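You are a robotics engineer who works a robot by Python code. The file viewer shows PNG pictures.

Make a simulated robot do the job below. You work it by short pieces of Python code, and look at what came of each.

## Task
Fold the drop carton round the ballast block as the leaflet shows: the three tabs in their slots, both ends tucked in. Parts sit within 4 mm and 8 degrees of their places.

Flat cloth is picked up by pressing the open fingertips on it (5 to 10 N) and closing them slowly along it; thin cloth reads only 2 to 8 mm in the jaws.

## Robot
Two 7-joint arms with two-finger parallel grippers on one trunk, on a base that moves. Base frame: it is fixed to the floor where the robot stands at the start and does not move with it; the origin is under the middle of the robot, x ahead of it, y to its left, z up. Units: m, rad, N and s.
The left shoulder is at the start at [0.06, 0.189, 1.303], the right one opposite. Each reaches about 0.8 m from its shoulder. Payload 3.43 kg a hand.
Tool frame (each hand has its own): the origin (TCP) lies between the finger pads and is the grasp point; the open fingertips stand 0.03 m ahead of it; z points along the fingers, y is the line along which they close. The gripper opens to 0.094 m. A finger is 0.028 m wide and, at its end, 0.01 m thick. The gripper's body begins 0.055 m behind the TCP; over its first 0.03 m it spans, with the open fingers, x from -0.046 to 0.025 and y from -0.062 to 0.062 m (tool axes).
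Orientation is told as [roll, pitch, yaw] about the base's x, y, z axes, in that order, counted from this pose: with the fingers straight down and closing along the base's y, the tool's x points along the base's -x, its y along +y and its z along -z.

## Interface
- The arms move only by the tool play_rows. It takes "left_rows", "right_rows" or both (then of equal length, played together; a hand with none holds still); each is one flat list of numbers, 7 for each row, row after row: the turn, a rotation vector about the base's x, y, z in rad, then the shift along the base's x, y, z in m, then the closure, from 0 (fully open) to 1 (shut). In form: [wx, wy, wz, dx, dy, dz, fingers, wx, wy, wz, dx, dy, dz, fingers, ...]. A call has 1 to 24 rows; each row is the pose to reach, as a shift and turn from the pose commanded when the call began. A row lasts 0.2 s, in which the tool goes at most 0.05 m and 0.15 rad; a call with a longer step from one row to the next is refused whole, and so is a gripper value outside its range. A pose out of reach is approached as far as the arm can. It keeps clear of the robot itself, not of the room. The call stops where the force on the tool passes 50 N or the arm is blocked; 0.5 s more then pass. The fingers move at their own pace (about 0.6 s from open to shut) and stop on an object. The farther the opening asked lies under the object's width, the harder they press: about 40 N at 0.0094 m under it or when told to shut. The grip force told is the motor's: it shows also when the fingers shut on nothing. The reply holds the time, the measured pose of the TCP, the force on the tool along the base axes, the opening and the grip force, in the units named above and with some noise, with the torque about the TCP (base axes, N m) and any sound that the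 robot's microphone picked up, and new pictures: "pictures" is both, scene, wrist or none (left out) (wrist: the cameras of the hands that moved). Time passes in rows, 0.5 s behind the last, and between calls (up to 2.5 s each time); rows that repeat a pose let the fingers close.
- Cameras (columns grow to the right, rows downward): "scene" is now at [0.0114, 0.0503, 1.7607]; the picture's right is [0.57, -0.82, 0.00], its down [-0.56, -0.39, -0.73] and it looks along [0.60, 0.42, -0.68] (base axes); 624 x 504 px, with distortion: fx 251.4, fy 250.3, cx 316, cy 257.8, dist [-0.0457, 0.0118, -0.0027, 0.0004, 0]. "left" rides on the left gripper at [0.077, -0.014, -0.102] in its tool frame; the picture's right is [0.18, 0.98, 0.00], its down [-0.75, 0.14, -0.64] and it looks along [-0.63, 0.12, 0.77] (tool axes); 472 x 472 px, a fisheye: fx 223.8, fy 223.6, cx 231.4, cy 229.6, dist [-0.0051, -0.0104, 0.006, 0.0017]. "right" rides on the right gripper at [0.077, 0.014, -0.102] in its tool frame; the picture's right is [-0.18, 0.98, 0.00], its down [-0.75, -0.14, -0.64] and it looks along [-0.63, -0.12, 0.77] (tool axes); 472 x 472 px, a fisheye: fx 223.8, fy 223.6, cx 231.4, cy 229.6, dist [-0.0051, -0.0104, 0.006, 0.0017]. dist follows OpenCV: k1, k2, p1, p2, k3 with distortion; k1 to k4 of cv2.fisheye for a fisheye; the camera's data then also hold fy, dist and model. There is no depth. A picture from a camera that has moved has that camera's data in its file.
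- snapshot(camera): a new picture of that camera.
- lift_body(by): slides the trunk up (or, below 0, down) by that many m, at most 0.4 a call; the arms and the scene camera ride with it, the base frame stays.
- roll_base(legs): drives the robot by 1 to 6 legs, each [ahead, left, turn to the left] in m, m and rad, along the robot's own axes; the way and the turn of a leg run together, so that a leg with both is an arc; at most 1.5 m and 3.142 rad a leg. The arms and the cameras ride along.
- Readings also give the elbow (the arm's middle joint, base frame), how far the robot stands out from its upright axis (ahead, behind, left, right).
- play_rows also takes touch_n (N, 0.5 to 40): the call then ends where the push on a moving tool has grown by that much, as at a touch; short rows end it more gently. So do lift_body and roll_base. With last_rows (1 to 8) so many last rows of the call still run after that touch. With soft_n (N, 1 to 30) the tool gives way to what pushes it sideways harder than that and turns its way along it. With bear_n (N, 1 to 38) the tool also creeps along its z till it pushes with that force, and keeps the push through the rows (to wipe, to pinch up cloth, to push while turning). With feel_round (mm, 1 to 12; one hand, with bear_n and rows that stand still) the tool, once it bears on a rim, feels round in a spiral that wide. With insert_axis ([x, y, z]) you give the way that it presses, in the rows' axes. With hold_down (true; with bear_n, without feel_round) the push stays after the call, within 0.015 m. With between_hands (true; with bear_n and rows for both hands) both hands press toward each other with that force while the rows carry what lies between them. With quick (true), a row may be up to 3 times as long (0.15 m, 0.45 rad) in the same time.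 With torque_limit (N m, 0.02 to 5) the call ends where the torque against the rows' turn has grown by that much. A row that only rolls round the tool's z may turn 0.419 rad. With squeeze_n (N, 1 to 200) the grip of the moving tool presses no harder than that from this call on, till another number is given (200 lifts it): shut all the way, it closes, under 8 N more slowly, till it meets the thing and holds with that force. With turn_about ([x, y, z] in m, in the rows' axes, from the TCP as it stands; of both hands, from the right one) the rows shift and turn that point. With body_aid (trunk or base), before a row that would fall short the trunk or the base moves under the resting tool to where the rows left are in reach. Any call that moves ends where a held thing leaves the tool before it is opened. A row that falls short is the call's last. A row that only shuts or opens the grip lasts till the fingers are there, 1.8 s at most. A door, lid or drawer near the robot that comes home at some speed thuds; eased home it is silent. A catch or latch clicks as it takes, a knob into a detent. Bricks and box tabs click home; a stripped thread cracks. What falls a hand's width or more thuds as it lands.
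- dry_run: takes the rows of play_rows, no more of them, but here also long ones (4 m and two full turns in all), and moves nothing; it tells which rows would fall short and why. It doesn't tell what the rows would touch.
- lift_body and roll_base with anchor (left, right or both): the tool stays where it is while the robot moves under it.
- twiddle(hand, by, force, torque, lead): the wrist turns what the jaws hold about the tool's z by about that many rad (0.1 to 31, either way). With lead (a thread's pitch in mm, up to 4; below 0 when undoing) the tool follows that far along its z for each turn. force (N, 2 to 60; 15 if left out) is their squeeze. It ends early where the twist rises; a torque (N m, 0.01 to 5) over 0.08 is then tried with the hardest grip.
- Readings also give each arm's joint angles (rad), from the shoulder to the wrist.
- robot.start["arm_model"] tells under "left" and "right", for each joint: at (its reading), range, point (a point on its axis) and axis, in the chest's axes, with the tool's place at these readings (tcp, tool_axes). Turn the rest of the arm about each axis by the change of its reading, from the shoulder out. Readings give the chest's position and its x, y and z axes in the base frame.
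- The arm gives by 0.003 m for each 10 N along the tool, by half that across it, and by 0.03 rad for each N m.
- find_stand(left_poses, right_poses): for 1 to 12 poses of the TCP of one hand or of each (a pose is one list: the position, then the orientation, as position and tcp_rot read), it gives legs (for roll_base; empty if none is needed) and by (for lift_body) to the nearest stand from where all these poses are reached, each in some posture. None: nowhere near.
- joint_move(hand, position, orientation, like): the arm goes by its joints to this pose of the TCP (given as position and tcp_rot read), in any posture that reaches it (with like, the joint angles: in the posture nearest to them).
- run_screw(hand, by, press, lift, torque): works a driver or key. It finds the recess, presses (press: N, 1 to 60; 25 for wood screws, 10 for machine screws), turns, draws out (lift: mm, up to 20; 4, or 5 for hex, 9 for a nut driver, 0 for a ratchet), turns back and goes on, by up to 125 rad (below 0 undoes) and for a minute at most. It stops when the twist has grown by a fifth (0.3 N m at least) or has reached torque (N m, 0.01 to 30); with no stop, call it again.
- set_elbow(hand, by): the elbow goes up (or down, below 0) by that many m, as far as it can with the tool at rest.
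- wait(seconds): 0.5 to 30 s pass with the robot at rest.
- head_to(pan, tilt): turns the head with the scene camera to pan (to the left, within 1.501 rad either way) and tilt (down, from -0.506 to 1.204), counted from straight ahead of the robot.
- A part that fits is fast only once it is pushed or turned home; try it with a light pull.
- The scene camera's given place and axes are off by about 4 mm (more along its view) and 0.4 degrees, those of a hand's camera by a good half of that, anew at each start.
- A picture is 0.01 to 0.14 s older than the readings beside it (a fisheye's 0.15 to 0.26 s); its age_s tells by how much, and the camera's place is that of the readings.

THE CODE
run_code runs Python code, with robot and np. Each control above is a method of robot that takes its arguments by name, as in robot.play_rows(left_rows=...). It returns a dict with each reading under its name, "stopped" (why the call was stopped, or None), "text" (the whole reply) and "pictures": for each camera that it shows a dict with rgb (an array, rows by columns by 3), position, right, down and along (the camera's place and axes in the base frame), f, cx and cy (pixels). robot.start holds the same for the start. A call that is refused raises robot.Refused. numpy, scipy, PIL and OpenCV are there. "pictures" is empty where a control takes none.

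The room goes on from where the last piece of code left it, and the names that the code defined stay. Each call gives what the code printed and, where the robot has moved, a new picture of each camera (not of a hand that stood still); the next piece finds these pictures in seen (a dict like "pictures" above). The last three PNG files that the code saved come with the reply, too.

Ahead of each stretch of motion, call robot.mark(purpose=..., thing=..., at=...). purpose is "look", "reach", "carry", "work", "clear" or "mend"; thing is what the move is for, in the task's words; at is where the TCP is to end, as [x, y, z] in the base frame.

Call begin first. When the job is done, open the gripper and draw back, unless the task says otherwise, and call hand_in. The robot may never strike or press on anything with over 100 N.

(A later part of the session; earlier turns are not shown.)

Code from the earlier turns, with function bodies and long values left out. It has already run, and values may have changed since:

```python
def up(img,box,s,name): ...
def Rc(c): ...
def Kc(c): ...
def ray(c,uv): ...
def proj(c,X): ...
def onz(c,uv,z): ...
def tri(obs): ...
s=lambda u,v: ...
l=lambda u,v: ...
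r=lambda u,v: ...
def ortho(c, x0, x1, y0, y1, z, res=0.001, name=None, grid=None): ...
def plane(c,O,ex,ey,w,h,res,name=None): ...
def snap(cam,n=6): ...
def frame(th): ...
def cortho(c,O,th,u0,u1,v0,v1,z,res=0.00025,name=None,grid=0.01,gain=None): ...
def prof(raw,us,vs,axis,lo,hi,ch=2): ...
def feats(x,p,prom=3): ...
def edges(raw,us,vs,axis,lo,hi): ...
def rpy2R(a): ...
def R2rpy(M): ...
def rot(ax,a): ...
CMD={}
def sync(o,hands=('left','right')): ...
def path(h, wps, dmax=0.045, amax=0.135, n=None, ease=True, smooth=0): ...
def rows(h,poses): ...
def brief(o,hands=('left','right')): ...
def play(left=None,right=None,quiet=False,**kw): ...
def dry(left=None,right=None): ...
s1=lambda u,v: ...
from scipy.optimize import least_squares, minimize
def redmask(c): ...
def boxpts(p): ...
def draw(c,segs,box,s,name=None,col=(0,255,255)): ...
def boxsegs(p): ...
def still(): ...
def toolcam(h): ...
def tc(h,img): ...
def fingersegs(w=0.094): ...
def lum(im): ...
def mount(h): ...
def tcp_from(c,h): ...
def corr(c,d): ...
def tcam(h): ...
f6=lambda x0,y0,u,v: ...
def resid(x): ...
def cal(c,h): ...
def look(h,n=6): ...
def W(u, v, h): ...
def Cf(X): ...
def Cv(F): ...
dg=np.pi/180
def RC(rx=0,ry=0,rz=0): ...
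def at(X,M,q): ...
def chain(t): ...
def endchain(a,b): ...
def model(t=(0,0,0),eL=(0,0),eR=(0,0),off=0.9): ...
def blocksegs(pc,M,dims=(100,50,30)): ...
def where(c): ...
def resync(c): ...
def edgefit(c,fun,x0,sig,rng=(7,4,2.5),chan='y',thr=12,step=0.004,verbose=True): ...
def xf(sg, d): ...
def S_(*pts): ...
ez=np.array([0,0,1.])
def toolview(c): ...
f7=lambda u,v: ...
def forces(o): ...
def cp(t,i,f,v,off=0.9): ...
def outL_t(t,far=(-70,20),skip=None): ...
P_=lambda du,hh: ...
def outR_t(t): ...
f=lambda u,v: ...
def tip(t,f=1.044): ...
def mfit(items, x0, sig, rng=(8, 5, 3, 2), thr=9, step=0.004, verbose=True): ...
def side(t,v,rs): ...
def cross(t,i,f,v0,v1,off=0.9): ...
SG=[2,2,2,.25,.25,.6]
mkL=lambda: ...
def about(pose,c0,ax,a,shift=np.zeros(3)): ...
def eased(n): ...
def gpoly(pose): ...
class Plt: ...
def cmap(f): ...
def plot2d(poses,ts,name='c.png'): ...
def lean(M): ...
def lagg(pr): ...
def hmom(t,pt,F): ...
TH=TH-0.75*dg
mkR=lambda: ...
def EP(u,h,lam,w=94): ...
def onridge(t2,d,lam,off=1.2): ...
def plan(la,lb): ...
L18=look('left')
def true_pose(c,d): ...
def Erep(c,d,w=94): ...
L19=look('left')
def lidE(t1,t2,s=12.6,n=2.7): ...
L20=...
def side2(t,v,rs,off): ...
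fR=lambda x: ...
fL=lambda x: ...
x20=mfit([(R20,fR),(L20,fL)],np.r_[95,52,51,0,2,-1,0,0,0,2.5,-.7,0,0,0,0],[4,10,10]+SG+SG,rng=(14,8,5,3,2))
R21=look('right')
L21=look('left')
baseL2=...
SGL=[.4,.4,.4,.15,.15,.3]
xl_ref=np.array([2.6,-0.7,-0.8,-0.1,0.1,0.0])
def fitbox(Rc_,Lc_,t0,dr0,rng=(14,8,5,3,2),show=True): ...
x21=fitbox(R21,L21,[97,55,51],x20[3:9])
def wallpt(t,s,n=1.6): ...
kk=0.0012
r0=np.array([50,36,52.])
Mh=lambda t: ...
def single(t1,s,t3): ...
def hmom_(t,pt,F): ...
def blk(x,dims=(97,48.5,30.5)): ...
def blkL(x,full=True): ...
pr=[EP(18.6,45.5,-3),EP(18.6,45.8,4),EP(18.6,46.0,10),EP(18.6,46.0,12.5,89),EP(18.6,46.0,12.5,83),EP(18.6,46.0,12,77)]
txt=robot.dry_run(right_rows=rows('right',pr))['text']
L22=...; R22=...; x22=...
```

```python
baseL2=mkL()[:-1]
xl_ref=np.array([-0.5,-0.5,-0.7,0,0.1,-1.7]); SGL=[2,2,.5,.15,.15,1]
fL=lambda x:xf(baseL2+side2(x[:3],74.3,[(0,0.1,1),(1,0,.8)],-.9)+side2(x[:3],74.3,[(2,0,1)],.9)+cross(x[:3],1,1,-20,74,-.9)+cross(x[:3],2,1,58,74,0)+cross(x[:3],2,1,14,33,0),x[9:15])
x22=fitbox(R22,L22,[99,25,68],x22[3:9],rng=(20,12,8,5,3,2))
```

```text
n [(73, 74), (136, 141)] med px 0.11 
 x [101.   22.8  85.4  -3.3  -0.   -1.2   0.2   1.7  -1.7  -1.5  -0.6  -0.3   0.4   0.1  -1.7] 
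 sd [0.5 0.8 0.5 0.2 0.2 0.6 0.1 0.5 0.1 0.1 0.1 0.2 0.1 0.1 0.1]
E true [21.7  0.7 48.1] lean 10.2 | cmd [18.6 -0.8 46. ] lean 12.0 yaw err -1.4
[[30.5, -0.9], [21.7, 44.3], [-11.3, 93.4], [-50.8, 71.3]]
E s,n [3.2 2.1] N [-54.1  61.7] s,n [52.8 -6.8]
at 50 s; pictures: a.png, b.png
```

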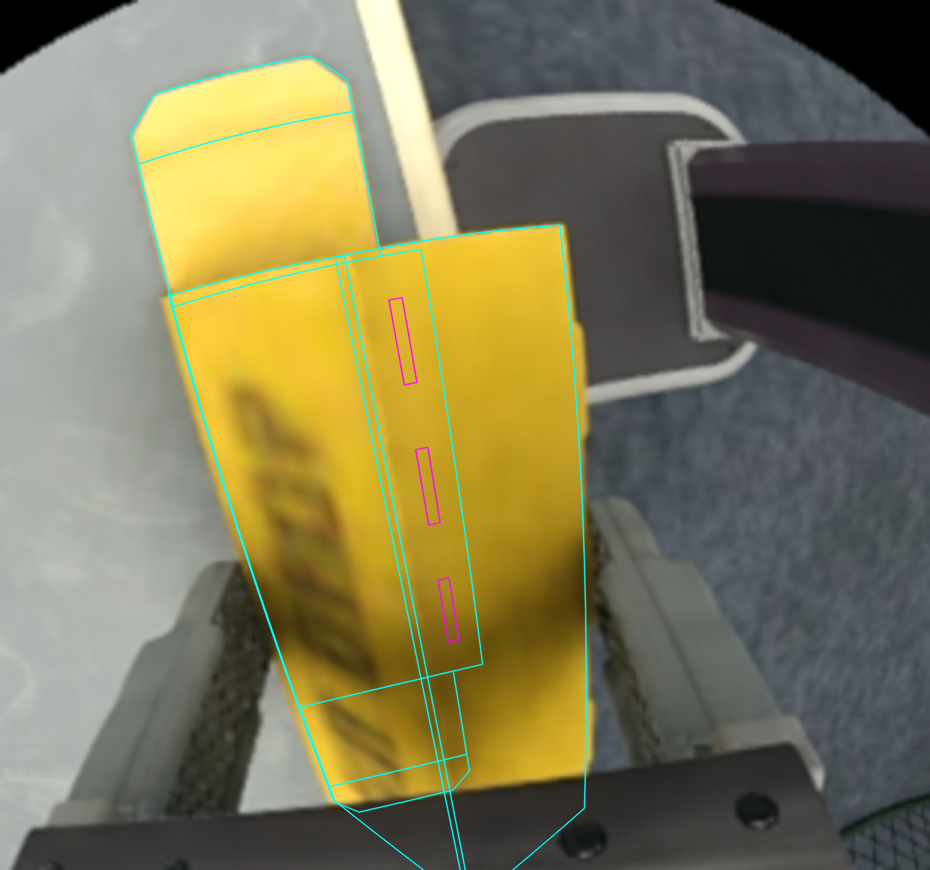

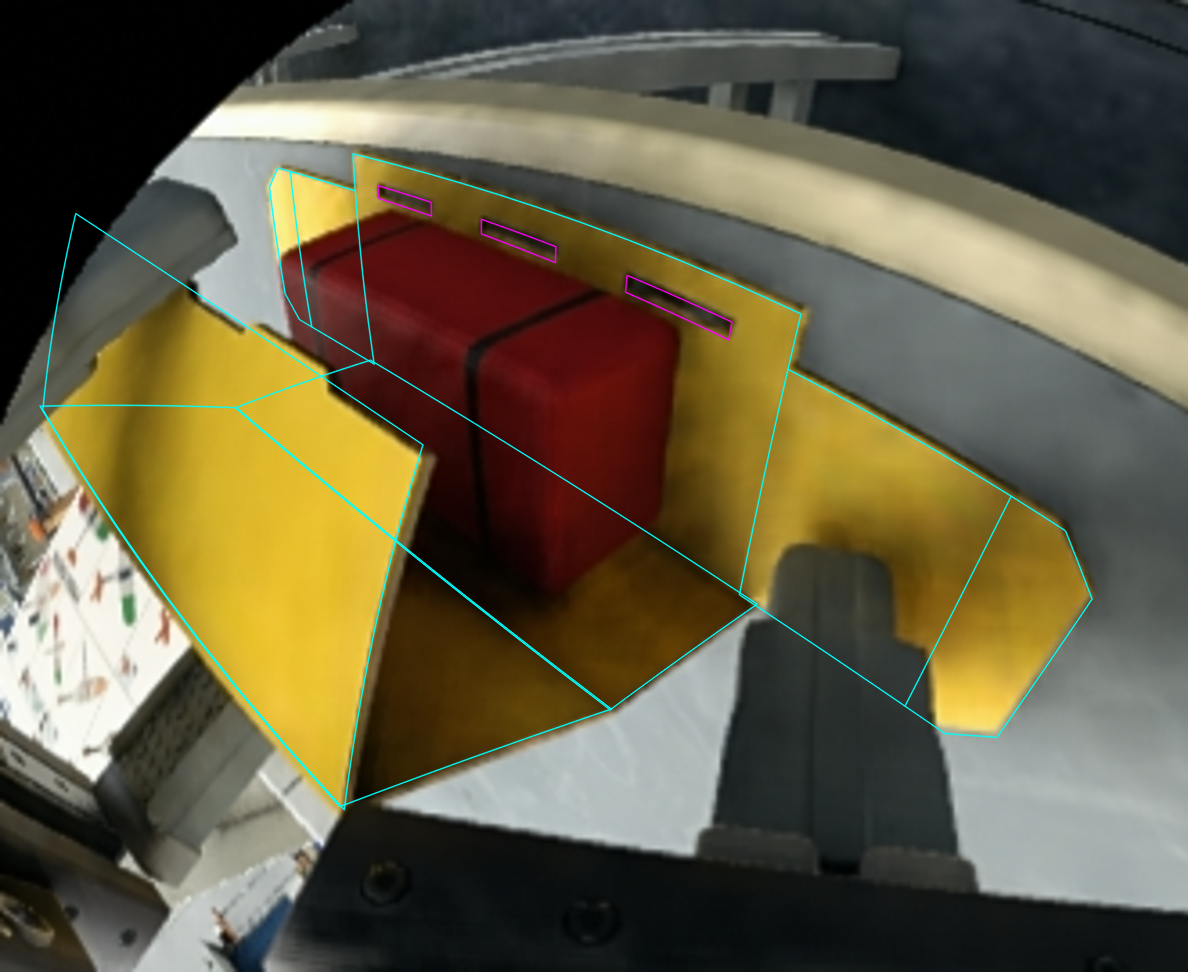

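```python
x_=mfit([(L22,lambda x:xf(baseL2+blkL(x[6:9],True),x[:6]))],np.r_[x22[9:15],-1,0,0],SGL+[3,3,.5],rng=(5,3,2),thr=6)
O=(W(-3.3,0,0))[:2].copy(); TH=TH-1.65*dg; eu,ev=frame(TH)
mkR2=lambda:S_((29,-85,0),(29,-120,0))+S_((-27,-85,0),(-27,-120,0))+S_((-18,-130.5,0),(20,-130.5,0))
baseR2=mkR2(); baseL2=mkL()[:-1]; xl_ref=np.array([1.8,-0.6,-0.4,0.1,0.1,0]); SGL=[1.5,1.5,.5,.15,.15,.7]
VR=Cf(CMD['right'][0])[1]; p0,M0,g=CMD['right']; print(Cf(p0+M0@np.array([0,-.0385,.03])),VR)
pr=[EP(24.5,45.6,11,77),EP(29,43.5,9.5,77),EP(32,39,7,73.5),EP(32.4,31,5,73.5),EP(32.4,22,3.5,70),EP(32.4,13,2.5,70),EP(32.4,8,2,66.5)]
plot2d(pr[::2],[(99,25,87),(92,39,97),(90,56,102),(90,68,103)]); dry(right=pr)
```

```text
n [(103, 106)] med px 0.1 
 x [-1.5 -0.5 -0.4  0.3  0.1 -1.7 -2.8  0.3  0. ] 
 sd [0.2 0.1 0.3 0.1 0.2 0.1 0.1 0.4 0.3]
[21.9132 -0.1436 46.    ] -1.0483424235371397
every row is in reach
at 50 s; pictures: scene, c.png
```

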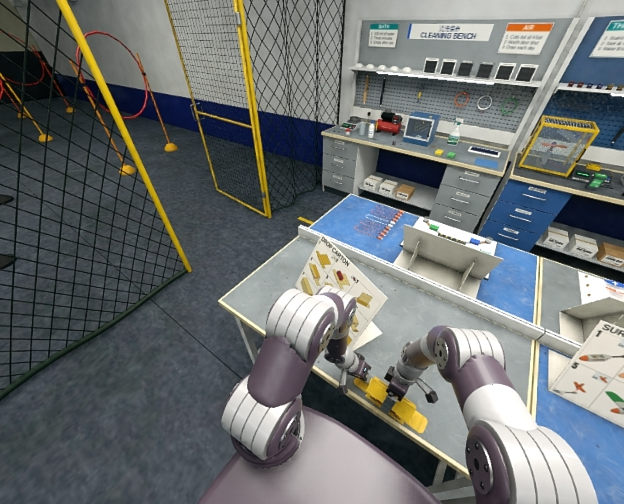

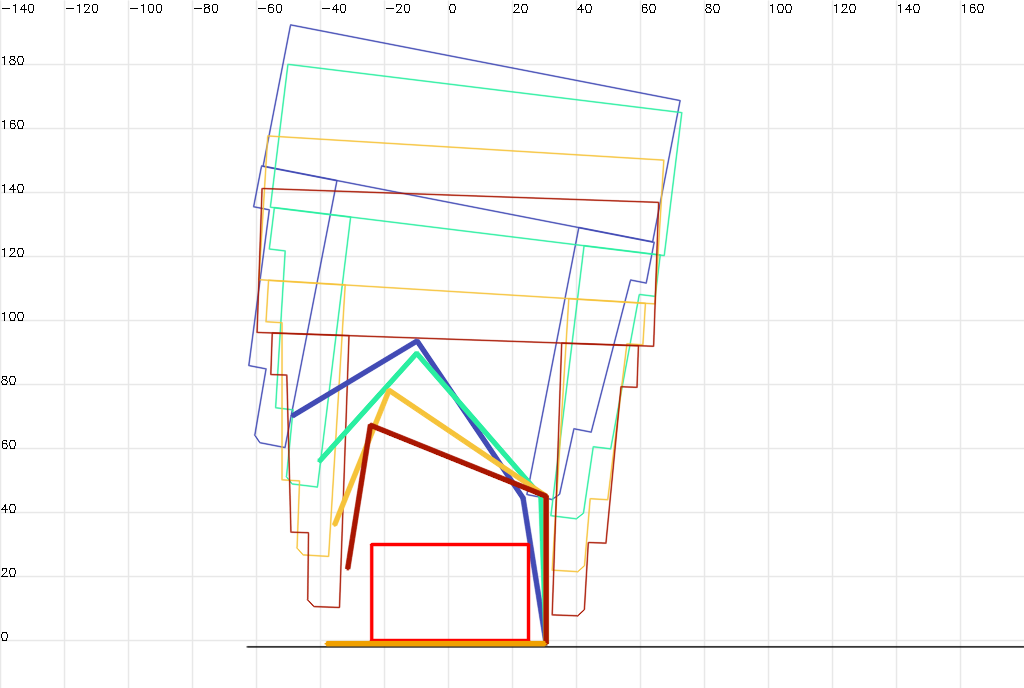

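```python
robot.mark(purpose="work",thing="drop carton",at=pr[3][0].tolist())
o=play(right=pr[:4]); forces(o); print(o['right_joint angles'])
R23=look('right');where(R23);L23=look('left')
x23=fitbox(R23,L23,[91,47,99],np.zeros(6),rng=(20,12,8,5,3,2))
```

```text
t 51.8 stopped: None
  right p [0.5487 0.2966 0.8979] rpy [ 0.039 -0.002  1.634] F [7.7, -7.5, 30.2] M [-0.18, -1.3, -0.27] w 0.0777 gf 3.3
  > right joints allow a turn about the tool's z of: [4.189, -1.92]
left F [-1.17  1.98 15.9 ] mean None M [-0.08  0.1  -0.03]
right F [ 7.18 -8.   30.2 ] mean None M [-0.27 -1.28 -0.27]
[-0.52, 0.934, 0.667, 1.271, 0.079, 0.304, -1.056]
right is [ 0.9  0.4 67.4] [0.057  0.0013 1.6357] cmd [-1.6 -1.  64.1] [0.0873 0.     1.6383]
n [(71, 73), (89, 142)] med px 0.12 
 x [76.2 70.1 77.7 -4.7  0.5 -8.  -0.4  0.   0.2  1.   0.6 -0.5  0.1  0.1 -0.3] 
 sd [0.5 0.6 0.9 0.3 0.2 0.9 0.2 0.3 0.2 0.2 0.1 0.3 0.1 0.2 0.1]
E true [40.6 -0.7 43.3] lean 3.2 | cmd [32.4 -1.  31. ] lean 5.0 yaw err 0.3
[[30.5, -0.9], [41.4, 43.8], [-7.9, 76.6], [-40.4, 45.1]]
E s,n [ 0.5 -0.8] N [-32.8  47.5] s,n [38.2 -3.6]
at 52 s; pictures: scene, right, a.png, b.png
```

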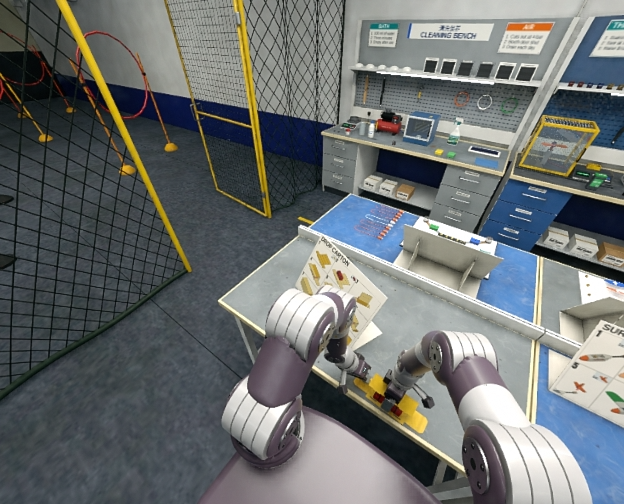

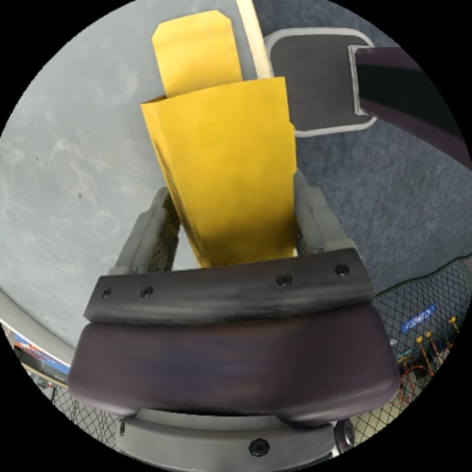

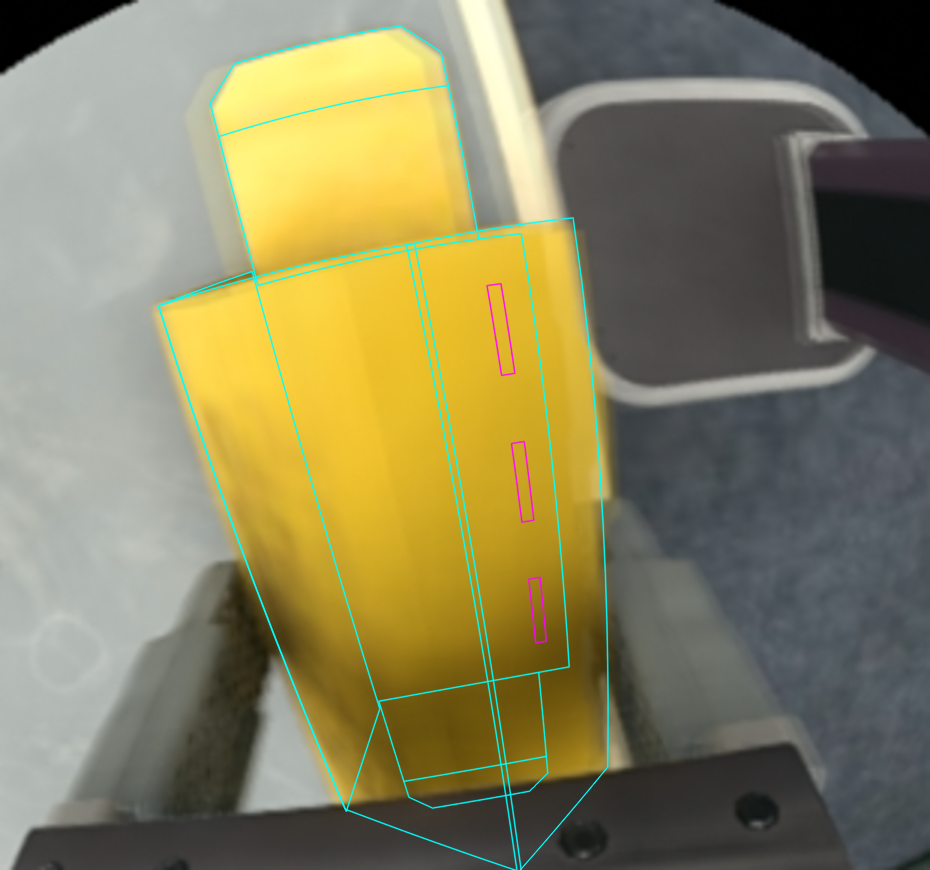

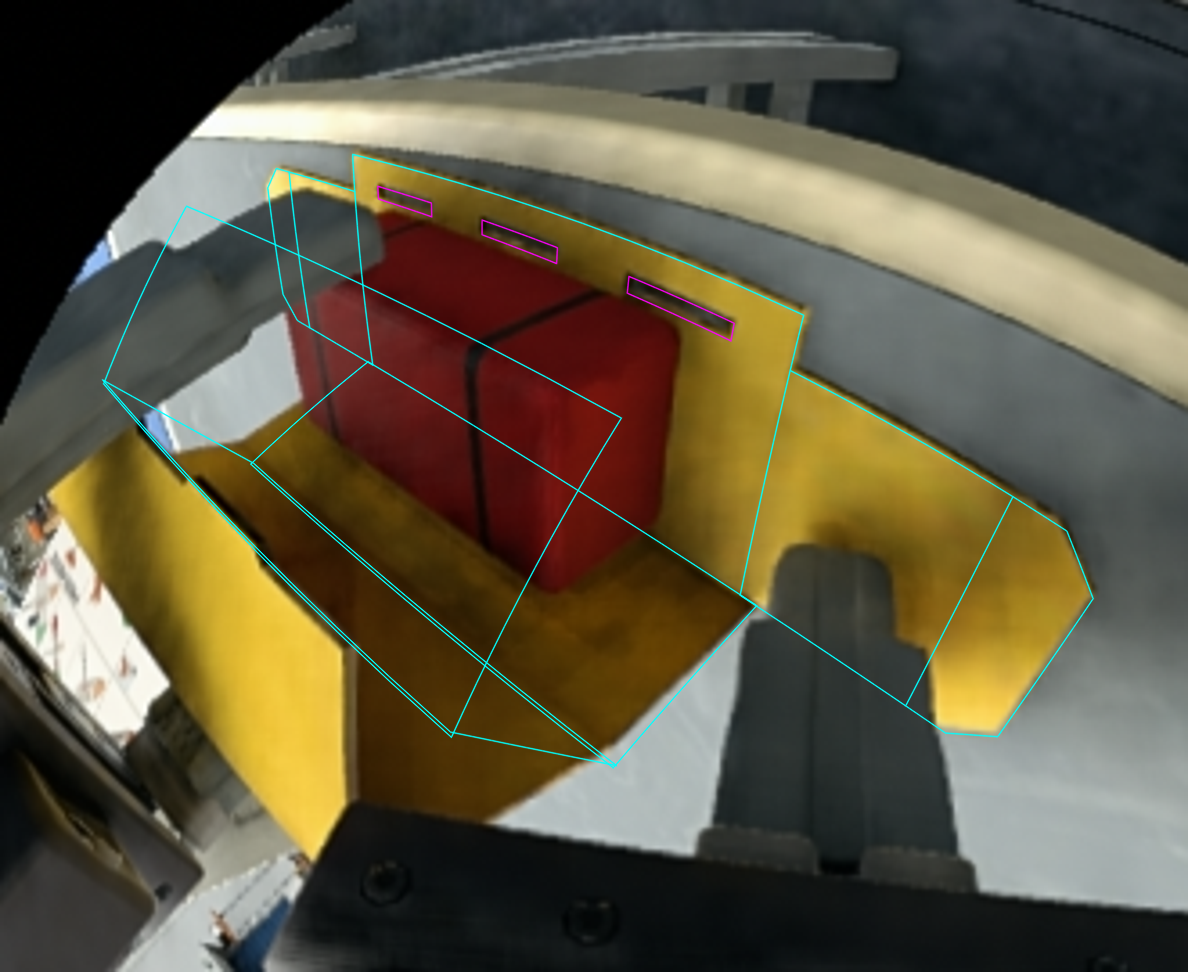

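```python
o=robot.wait(seconds=0.5); forces(o); print(o['right_width'],o['text'][-300:])
R24=look('right');where(R24);L24=look('left')
up(R24['rgb'],(90,0,400,290),3.4,'a.png');up(L24['rgb'],(0,20,330,290),3.6,'b.png')
```

```text
left F [-2.44 -0.44 13.  ] mean [-1.41 -1.67 12.73] M [-0.13  0.14 -0.05]
right F [ 2.35 -0.86  0.8 ] mean [2.06 0.01 0.53] M [-0.01 -0.05 -0.02]
0.0743 .3402]
trunk travel left (down, up): [-0.871, 0.119]
robot x, y, heading: [0.1611, 0.2374, 0.132]
stands out: [0.453, 0.264, 0.272, 0.278]
chest position: [0.1636, 0.239, 1.2961]
chest axes: [[0.9913, 0.1317, -0.0013], [-0.1317, 0.9913, -0.0002], [0.0013, 0.0004, 1.0]]
head pan, tilt: [0.613, 0.747]
right is [ 0.   0.8 61.9] [ 0.087  -0.0036  1.6364] cmd [-1.6 -1.  64.1] [0.0873 0.     1.6383]
at 53 s; pictures: scene, a.png, b.png
```

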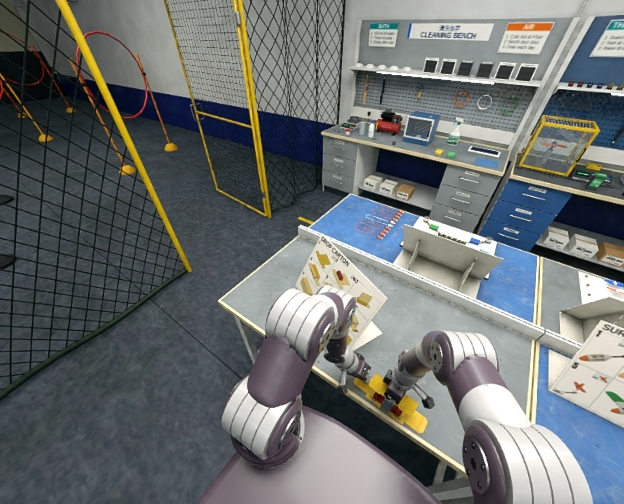

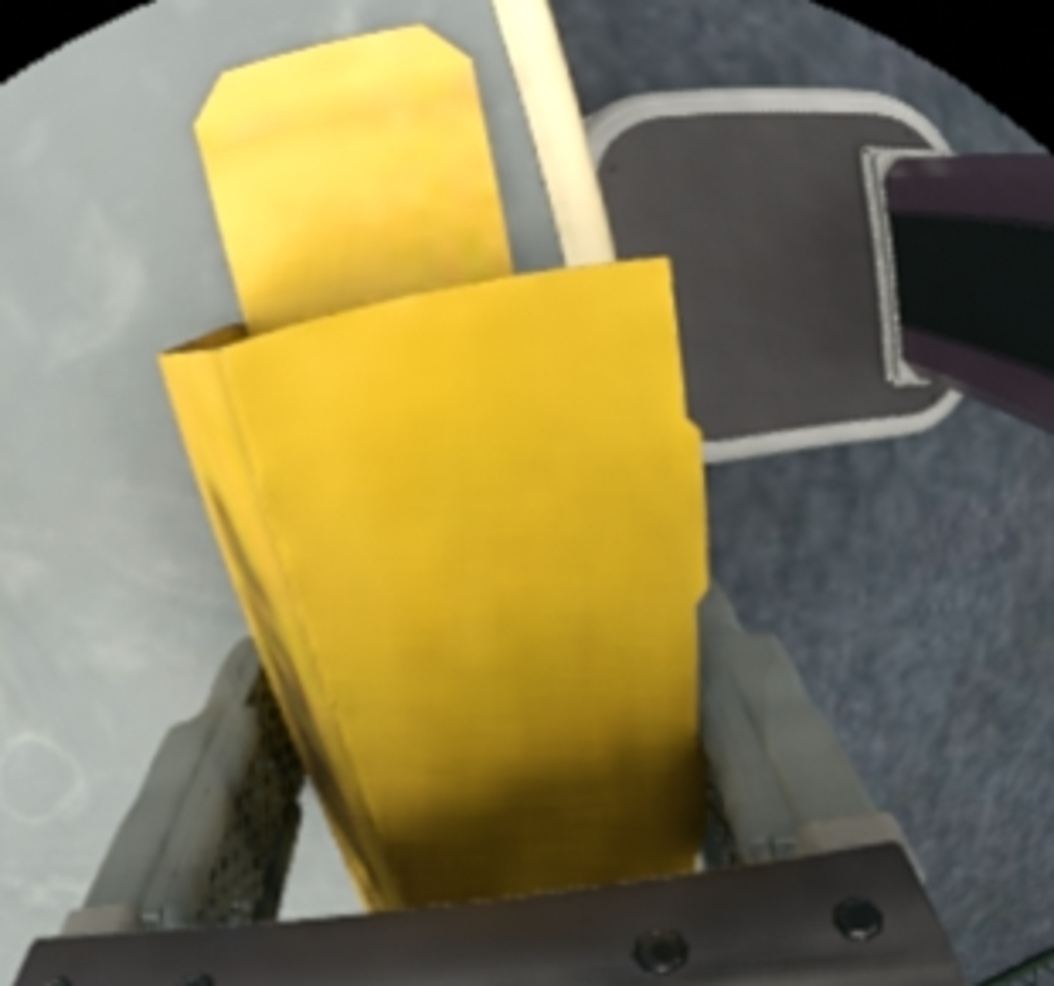

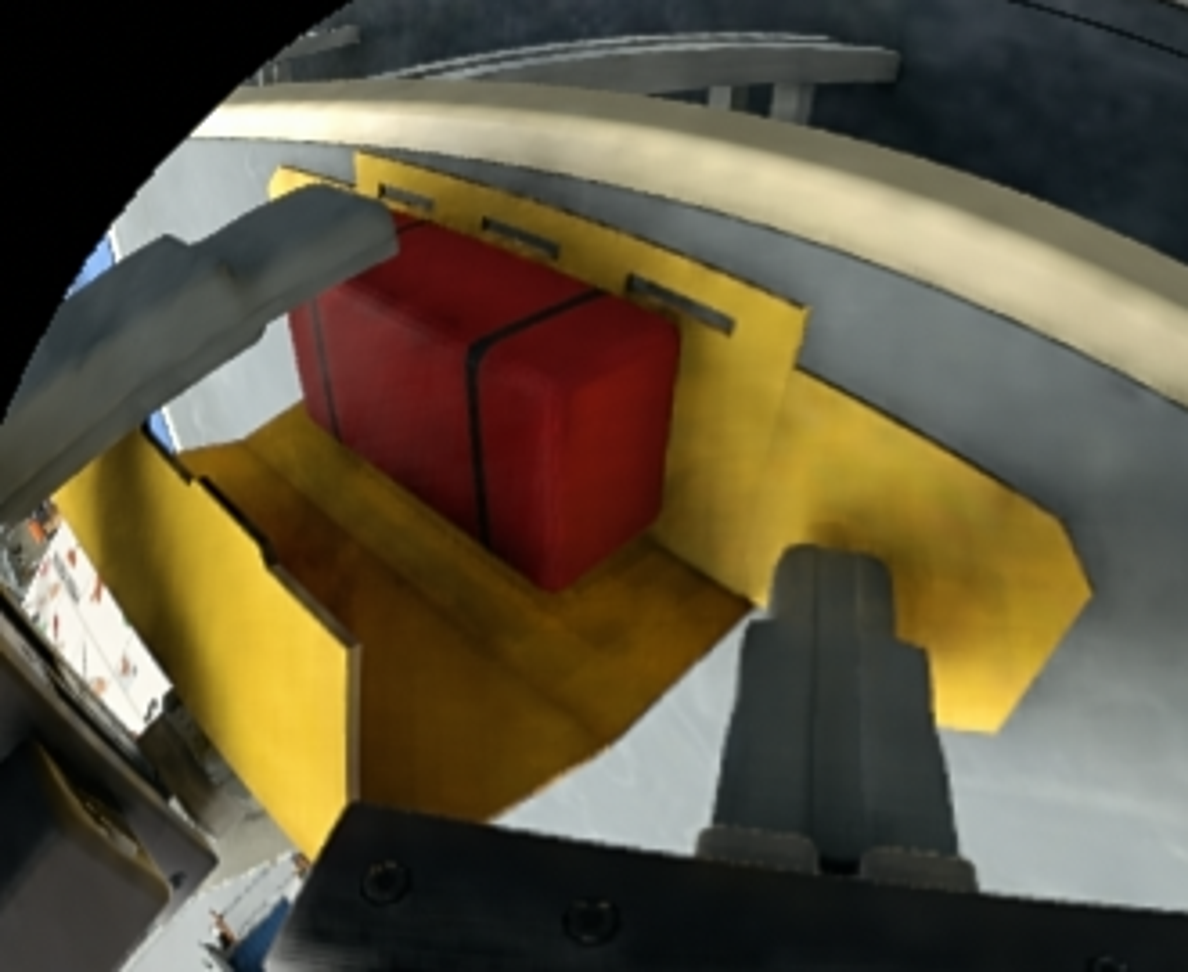

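```python
fL=lambda x:xf(baseL2+side2(x[:3],74.3,[(0,0.1,1),(1,0,.4)],0)+side2(x[:3],74.3,[(2,0.6,1)],.9)+side2(x[:3],-74.3,[(0,0.6,1),(1,0,.25)],.9)+cross(x[:3],1,1,-60,30,-.9)+cross(x[:3],2,1,58,74,0)+cross(x[:3],2,1,14,33,0),x[9:15])
x24=fitbox(R24,L24,[85,20,85],np.zeros(6),rng=(24,14,8,5,3,2))
plot2d([CMD['right']],[x24[:3]])
```

```text
n [(43, 74), (119, 134)] med px 0.19 
 x [92.2 -3.1 89.1 -6.1  7.6 29.3  4.4  1.7  0.7  3.8  0.7 -5.9  0.4  0.1 -0.4] 
 sd [0.5 0.8 1.  0.5 0.2 0.8 0.1 0.7 0.3 0.1 0.1 0.1 0.2 0.1 0.1]
E true [40.1 -7.3  1.2] lean 3.3 | cmd [32.4 -1.  31. ] lean 5.0 yaw err 1.1
[[30.5, -0.9], [28.8, 45.1], [29.7, 104.3], [-15.6, 105.7]]
E s,n [-43.6  12. ] N [-33.3   5.4] s,n [  59.8 -100.8]
at 53 s; pictures: a.png, b.png, c.png
```

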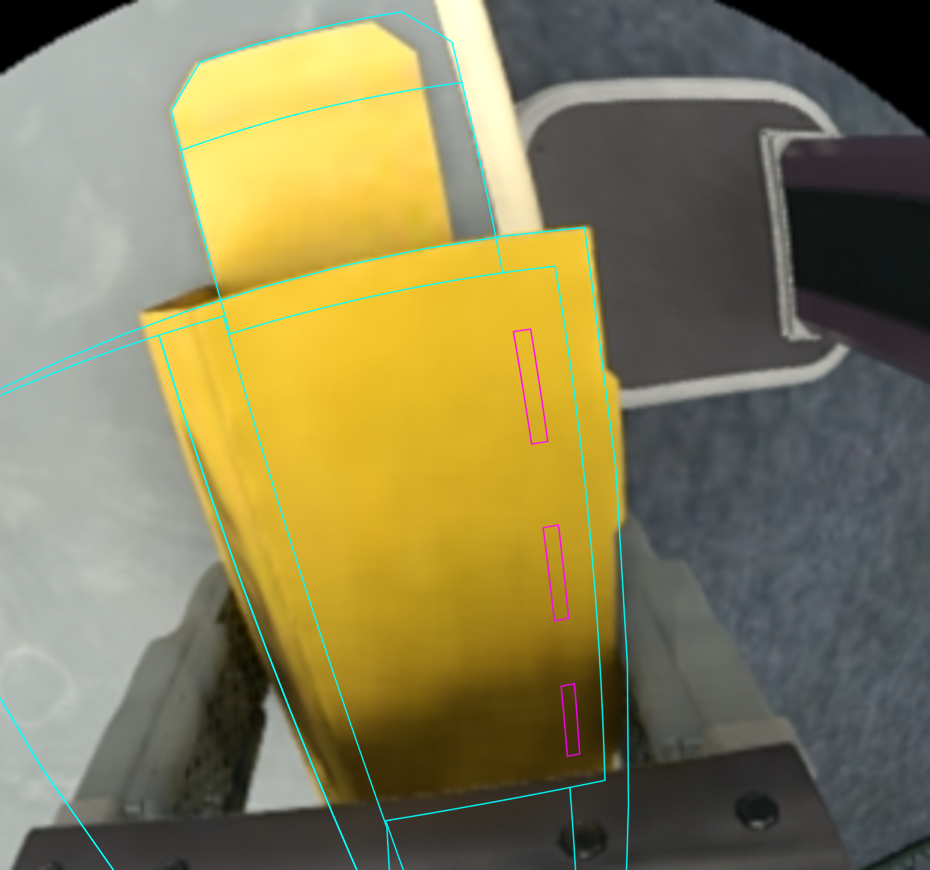

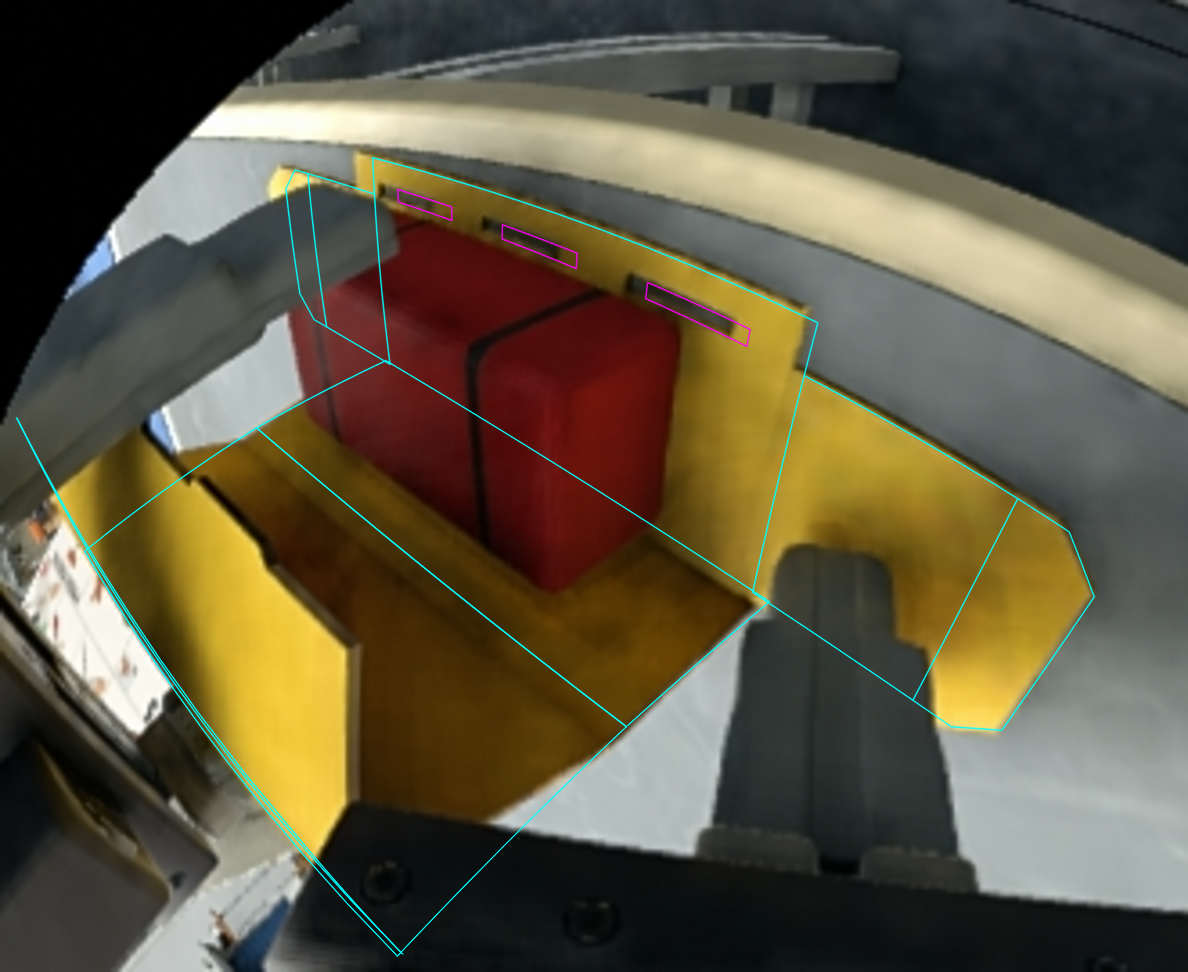

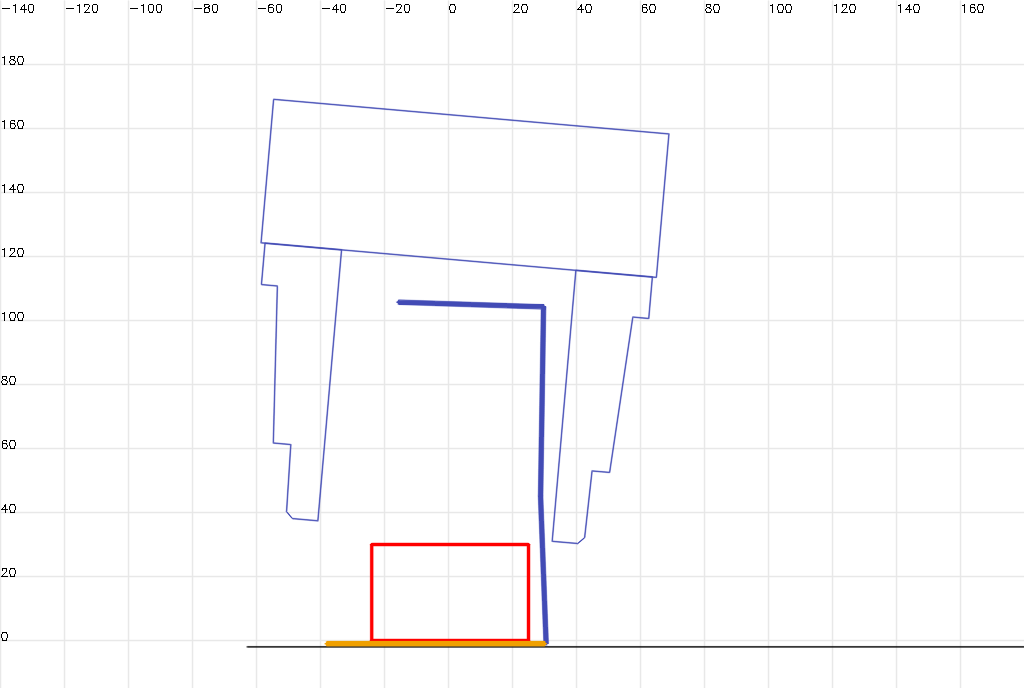

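```python
def ptfit(pts,t0):
    # pts: (camera, offset6, fun(t)->(u,v,h), pixel)
    def f(t): return np.concatenate([proj(c,xf([(W(*g(t)),W(*g(t)))],d)[0][0])[0]-px for c,d,g,px in pts])
    so=least_squares(f,t0); print(so.x.round(1),so.fun.round(1)); return so.x
cl=lambda u,v,x0=0,y0=20,s=3.6:np.array([x0+(u+.5)/s-.5,y0+(v+.5)/s-.5])
cr=lambda u,v,x0=90,y0=0,s=3.4:np.array([x0+(u+.5)/s-.5,y0+(v+.5)/s-.5])
dl=np.array([1.5,0,-.5,0,0,-.2]);dr=np.array([1,0.5,-2,0,0,0])
t_=ptfit([(L24,dl,lambda t:cp(t,2,1,74.3,0),cl(355,648)),(L24,dl,lambda t:cp(t,0,1,74.3,0),cl(608,747)),(L24,dl,lambda t:cp(t,0,1,-74.3,0),cl(245,440)),(R24,dr,lambda t:cp(t,2,1,-74.3,0),cr(668,258)),(R24,dr,lambda t:cp(t,1,1,-74.3,-1),cr(215,350))],[85,25,85])
SG=[1.5,1.5,1.5,.2,.3,.5]
x24=fitbox(R24,L24,t_,dr,rng=(5,3,2))
plot2d([CMD['right']],[x24[:3]])
```

```text
[88.6 24.2 87.3] [-1.3 -1.7 -0.2 -0.4 -1.5  0.7 -0.8 -2.5 -1.3 -1.8]
n [(68, 73), (129, 134)] med px 0.1 
 x [87.8 26.3 84.   0.2  1.4 -1.7  0.1  1.7 -0.1  0.8  0.7 -0.3  0.2  0.1 -0.3] 
 sd [0.3 0.5 0.5 0.2 0.1 0.5 0.1 0.3 0.1 0.1 0.1 0.2 0.1 0.2 0.1]
E true [32.9 -0.4 31.5] lean 3.3 | cmd [32.4 -1.  31. ] lean 5.0 yaw err -0.0
[[30.5, -0.9], [32.3, 45.1], [8.1, 99.1], [-34.9, 85.1]]
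E s,n [-12.6  -5. ] N [-40.5  35.8] s,n [ 65.9 -45.2]
at 53 s; pictures: a.png, b.png, c.png
```

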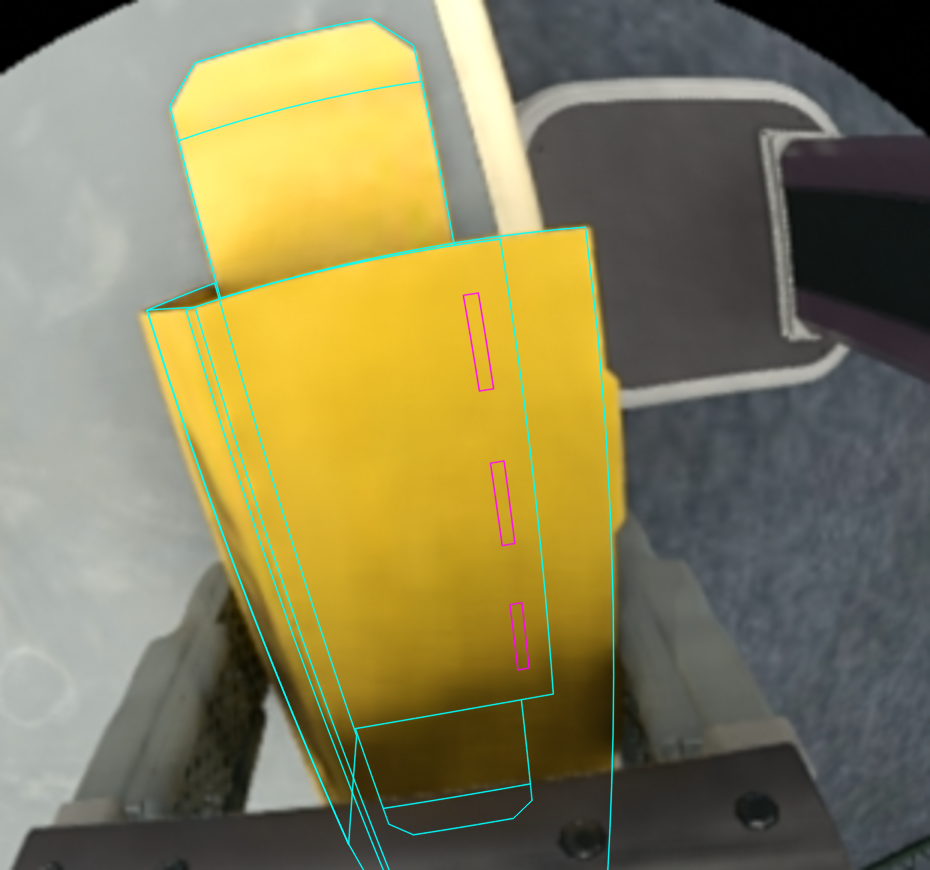

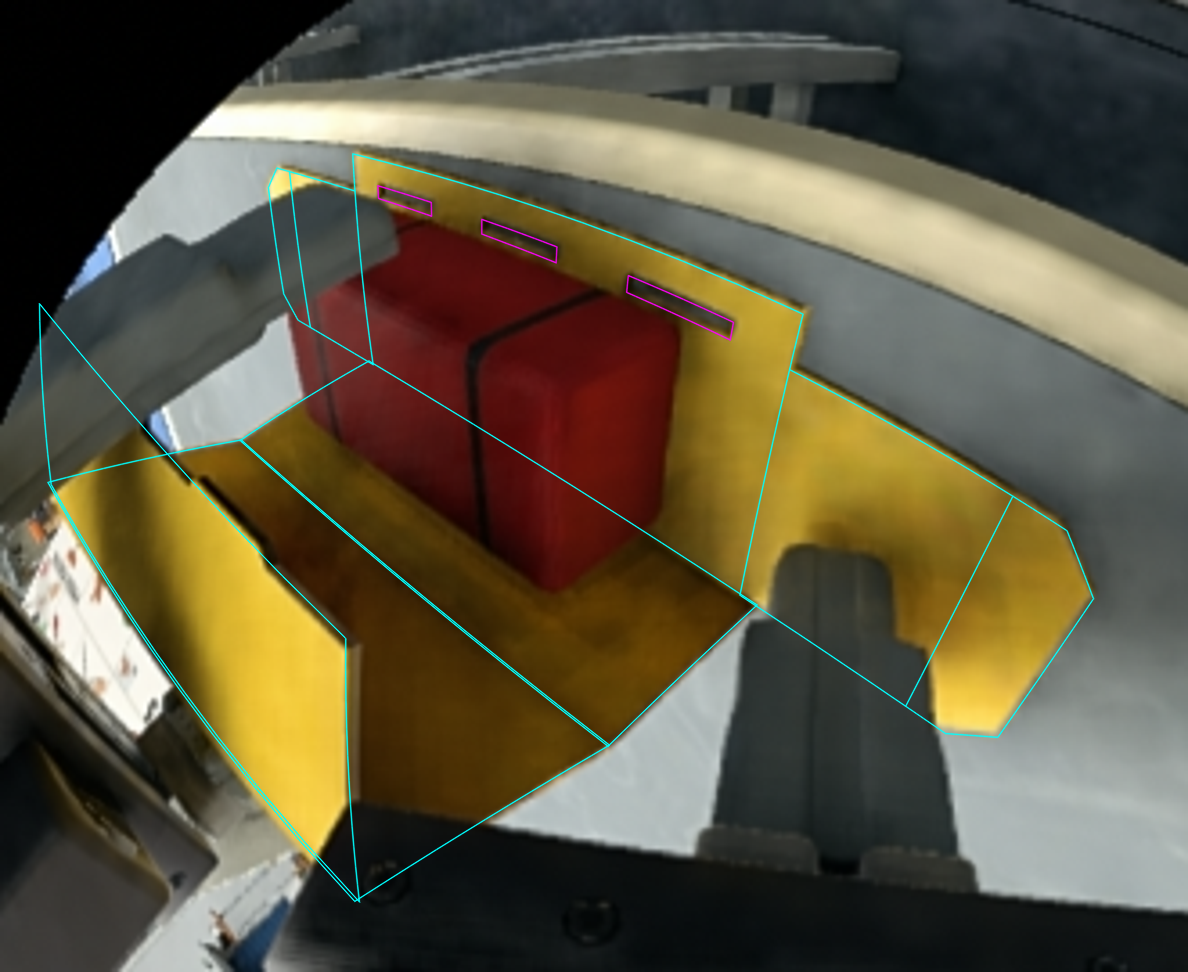

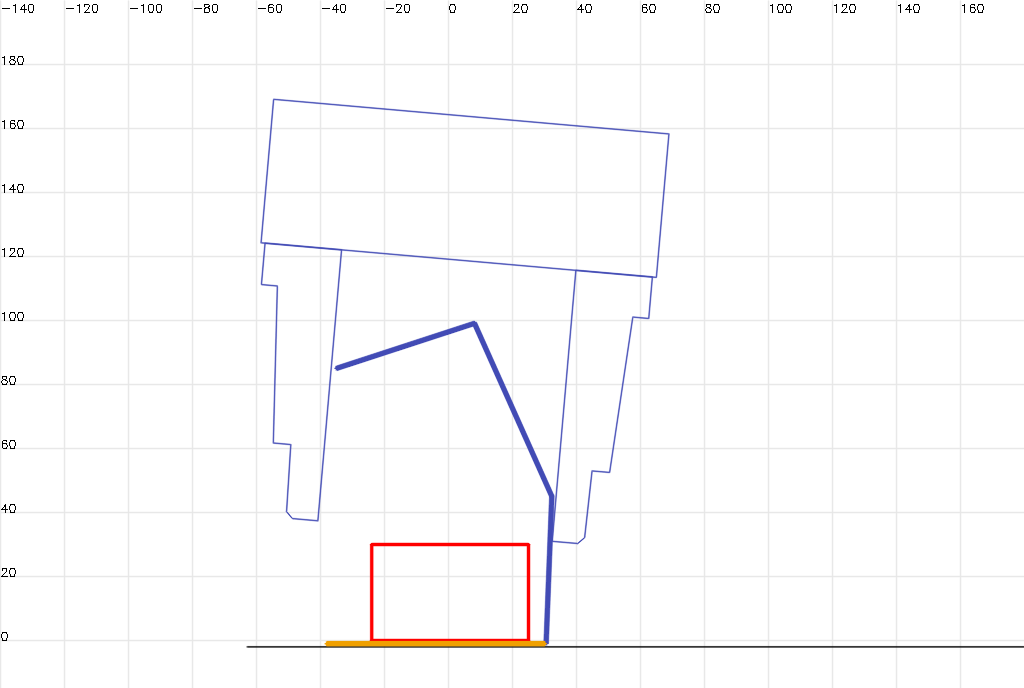

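```python
resync(L24)
qW=(-13.3,9.3,29.5)
def LP(u,h,ry=-3,v=62,rx=-42,q=None):
    M=RC(rx,ry); return (at(W(u+1.0,v+0.5,h),M,qW if q is None else q),M,1.0)
p0,M0,_=CMD['left']; c_=Cf(p0+M0@np.array(qW)*1e-3); print(c_)
pl=path('left',[(p0+ez*0.03+ev*0.004,None,1.0),LP(-5,85,-6,v=104,rx=-38),LP(-22,112,-3,v=88),LP(-29,108,-3)],smooth=1,dmax=0.035)
pl=[(p0,M0,1.0)]*2+pl
pr=[EP(32.8,30,3.5,81),EP(33.2,28,1.5,89),EP(33.3,25,0,94),EP(33.3,24,0,94)]
pr+=[pr[-1]]*(len(pl)-len(pr))
for q in pl: print(Cf(q[0]+q[1]@np.array(qW)*1e-3).round(0),Cf(q[0]+q[1]@np.array([0,-.01,.03])).round(0))
dry(pl,pr)
pl2=[LP(*wallpt(t,28),ry) for t,ry in(((88,36,52),-3),((89,50,72),-6),((90,70,80),-10),((90,82,90),-12),((90,90,90),-12))]
keep=list(CMD['left']); print(robot.dry_run(left_rows=rows('left',pl+pl2))['text'])
```

```text
[ 26.4675 103.0878   4.3004]
[ 26. 103.   4.] [15. 84. 11.]
[ 26. 103.   4.] [15. 84. 11.]
[ 26. 105.  18.] [14. 85. 24.]
[ 22. 107.  38.] [10. 87. 45.]
[ 11. 106.  61.] [-2. 88. 69.]
[ -3. 102.  83.] [-16.  85.  93.]
[-16.  90. 101.] [-29.  74. 113.]
[-24.  74. 108.] [-37.  59. 120.]
[-28.  62. 108.] [-41.  47. 120.]
every row is in reach
every row is in reach
at 53 s; pictures: scene
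```

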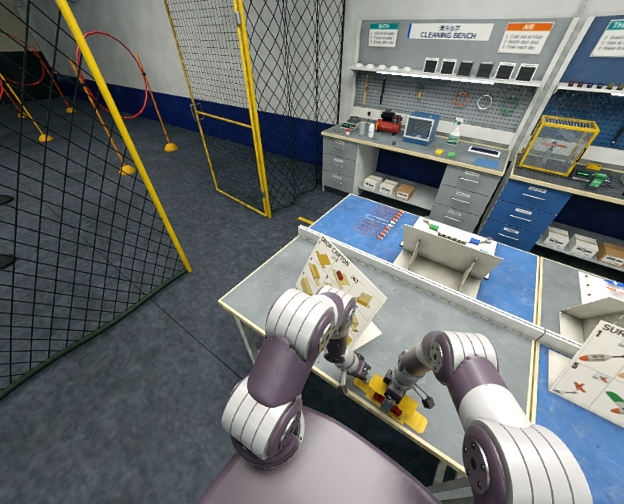

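```python
p0,M0,_=CMD['left']
pl=path('left',[(p0+ez*0.03+ev*0.004,None,1.0),LP(0,90,-6,v=106,rx=-38),LP(-20,120,-3,v=90),LP(-28,114,-3)],smooth=1,dmax=0.035)
pl=[(p0,M0,1.0)]*3+pl
pr=[]
for vv,a in((-5,(32.8,30,3.5,81)),(-12,(33.2,28,1.5,89)),(-19,(33.3,25,0,94)),(-22,(33.3,24,0,94))):
    VR=vv; pr.append(EP(*a))
robot.mark(purpose="mend",thing="drop carton",at=pl[-1][0].tolist())
o=play(pl,pr); forces(o)
R25=look('right');where(R25);L25=look('left');where(L25)
draw(R25,model((88,36,52)),(90,0,400,290),3.4,'a.png');draw(L25,model((88,36,52)),(60,20,400,290),3.4,'b.png');
```

```text
t 55.8 stopped: None
  left p [0.4973 0.368  0.959 ] rpy [-0.729 -0.048  0.107] F [-0.1, 0.0, 0.7] M [0.0, -0.01, -0.02] w 0.0002 gf 28.0
  right p [0.5341 0.2761 0.875 ] rpy [0.001 0.    1.637] F [1.6, -0.3, 0.9] M [0.01, -0.02, -0.02] w 0.0937 gf 0.1
  > left joints allow a turn about the tool's z of: [1.745, -4.887]
  > right joints allow a turn about the tool's z of: [4.014, -1.92]
left F [-0.1   0.01  0.7 ] mean None M [-0.   -0.01 -0.02]
right F [ 1.58 -0.41  0.9 ] mean None M [ 0.01 -0.02 -0.02]
right is [-13.1 -20.9  53.6] [ 0.0008 -0.0016  1.6359] cmd [-13.7 -22.   54. ] [0.     0.     1.6383]
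left is [-42.9  74.7 137.4] [-0.728  -0.0454  0.1105] cmd [-41.8  74.8 141.6] [-0.7337 -0.0389  0.1026]
at 56 s; pictures: scene, right, left, a.png, b.png
```

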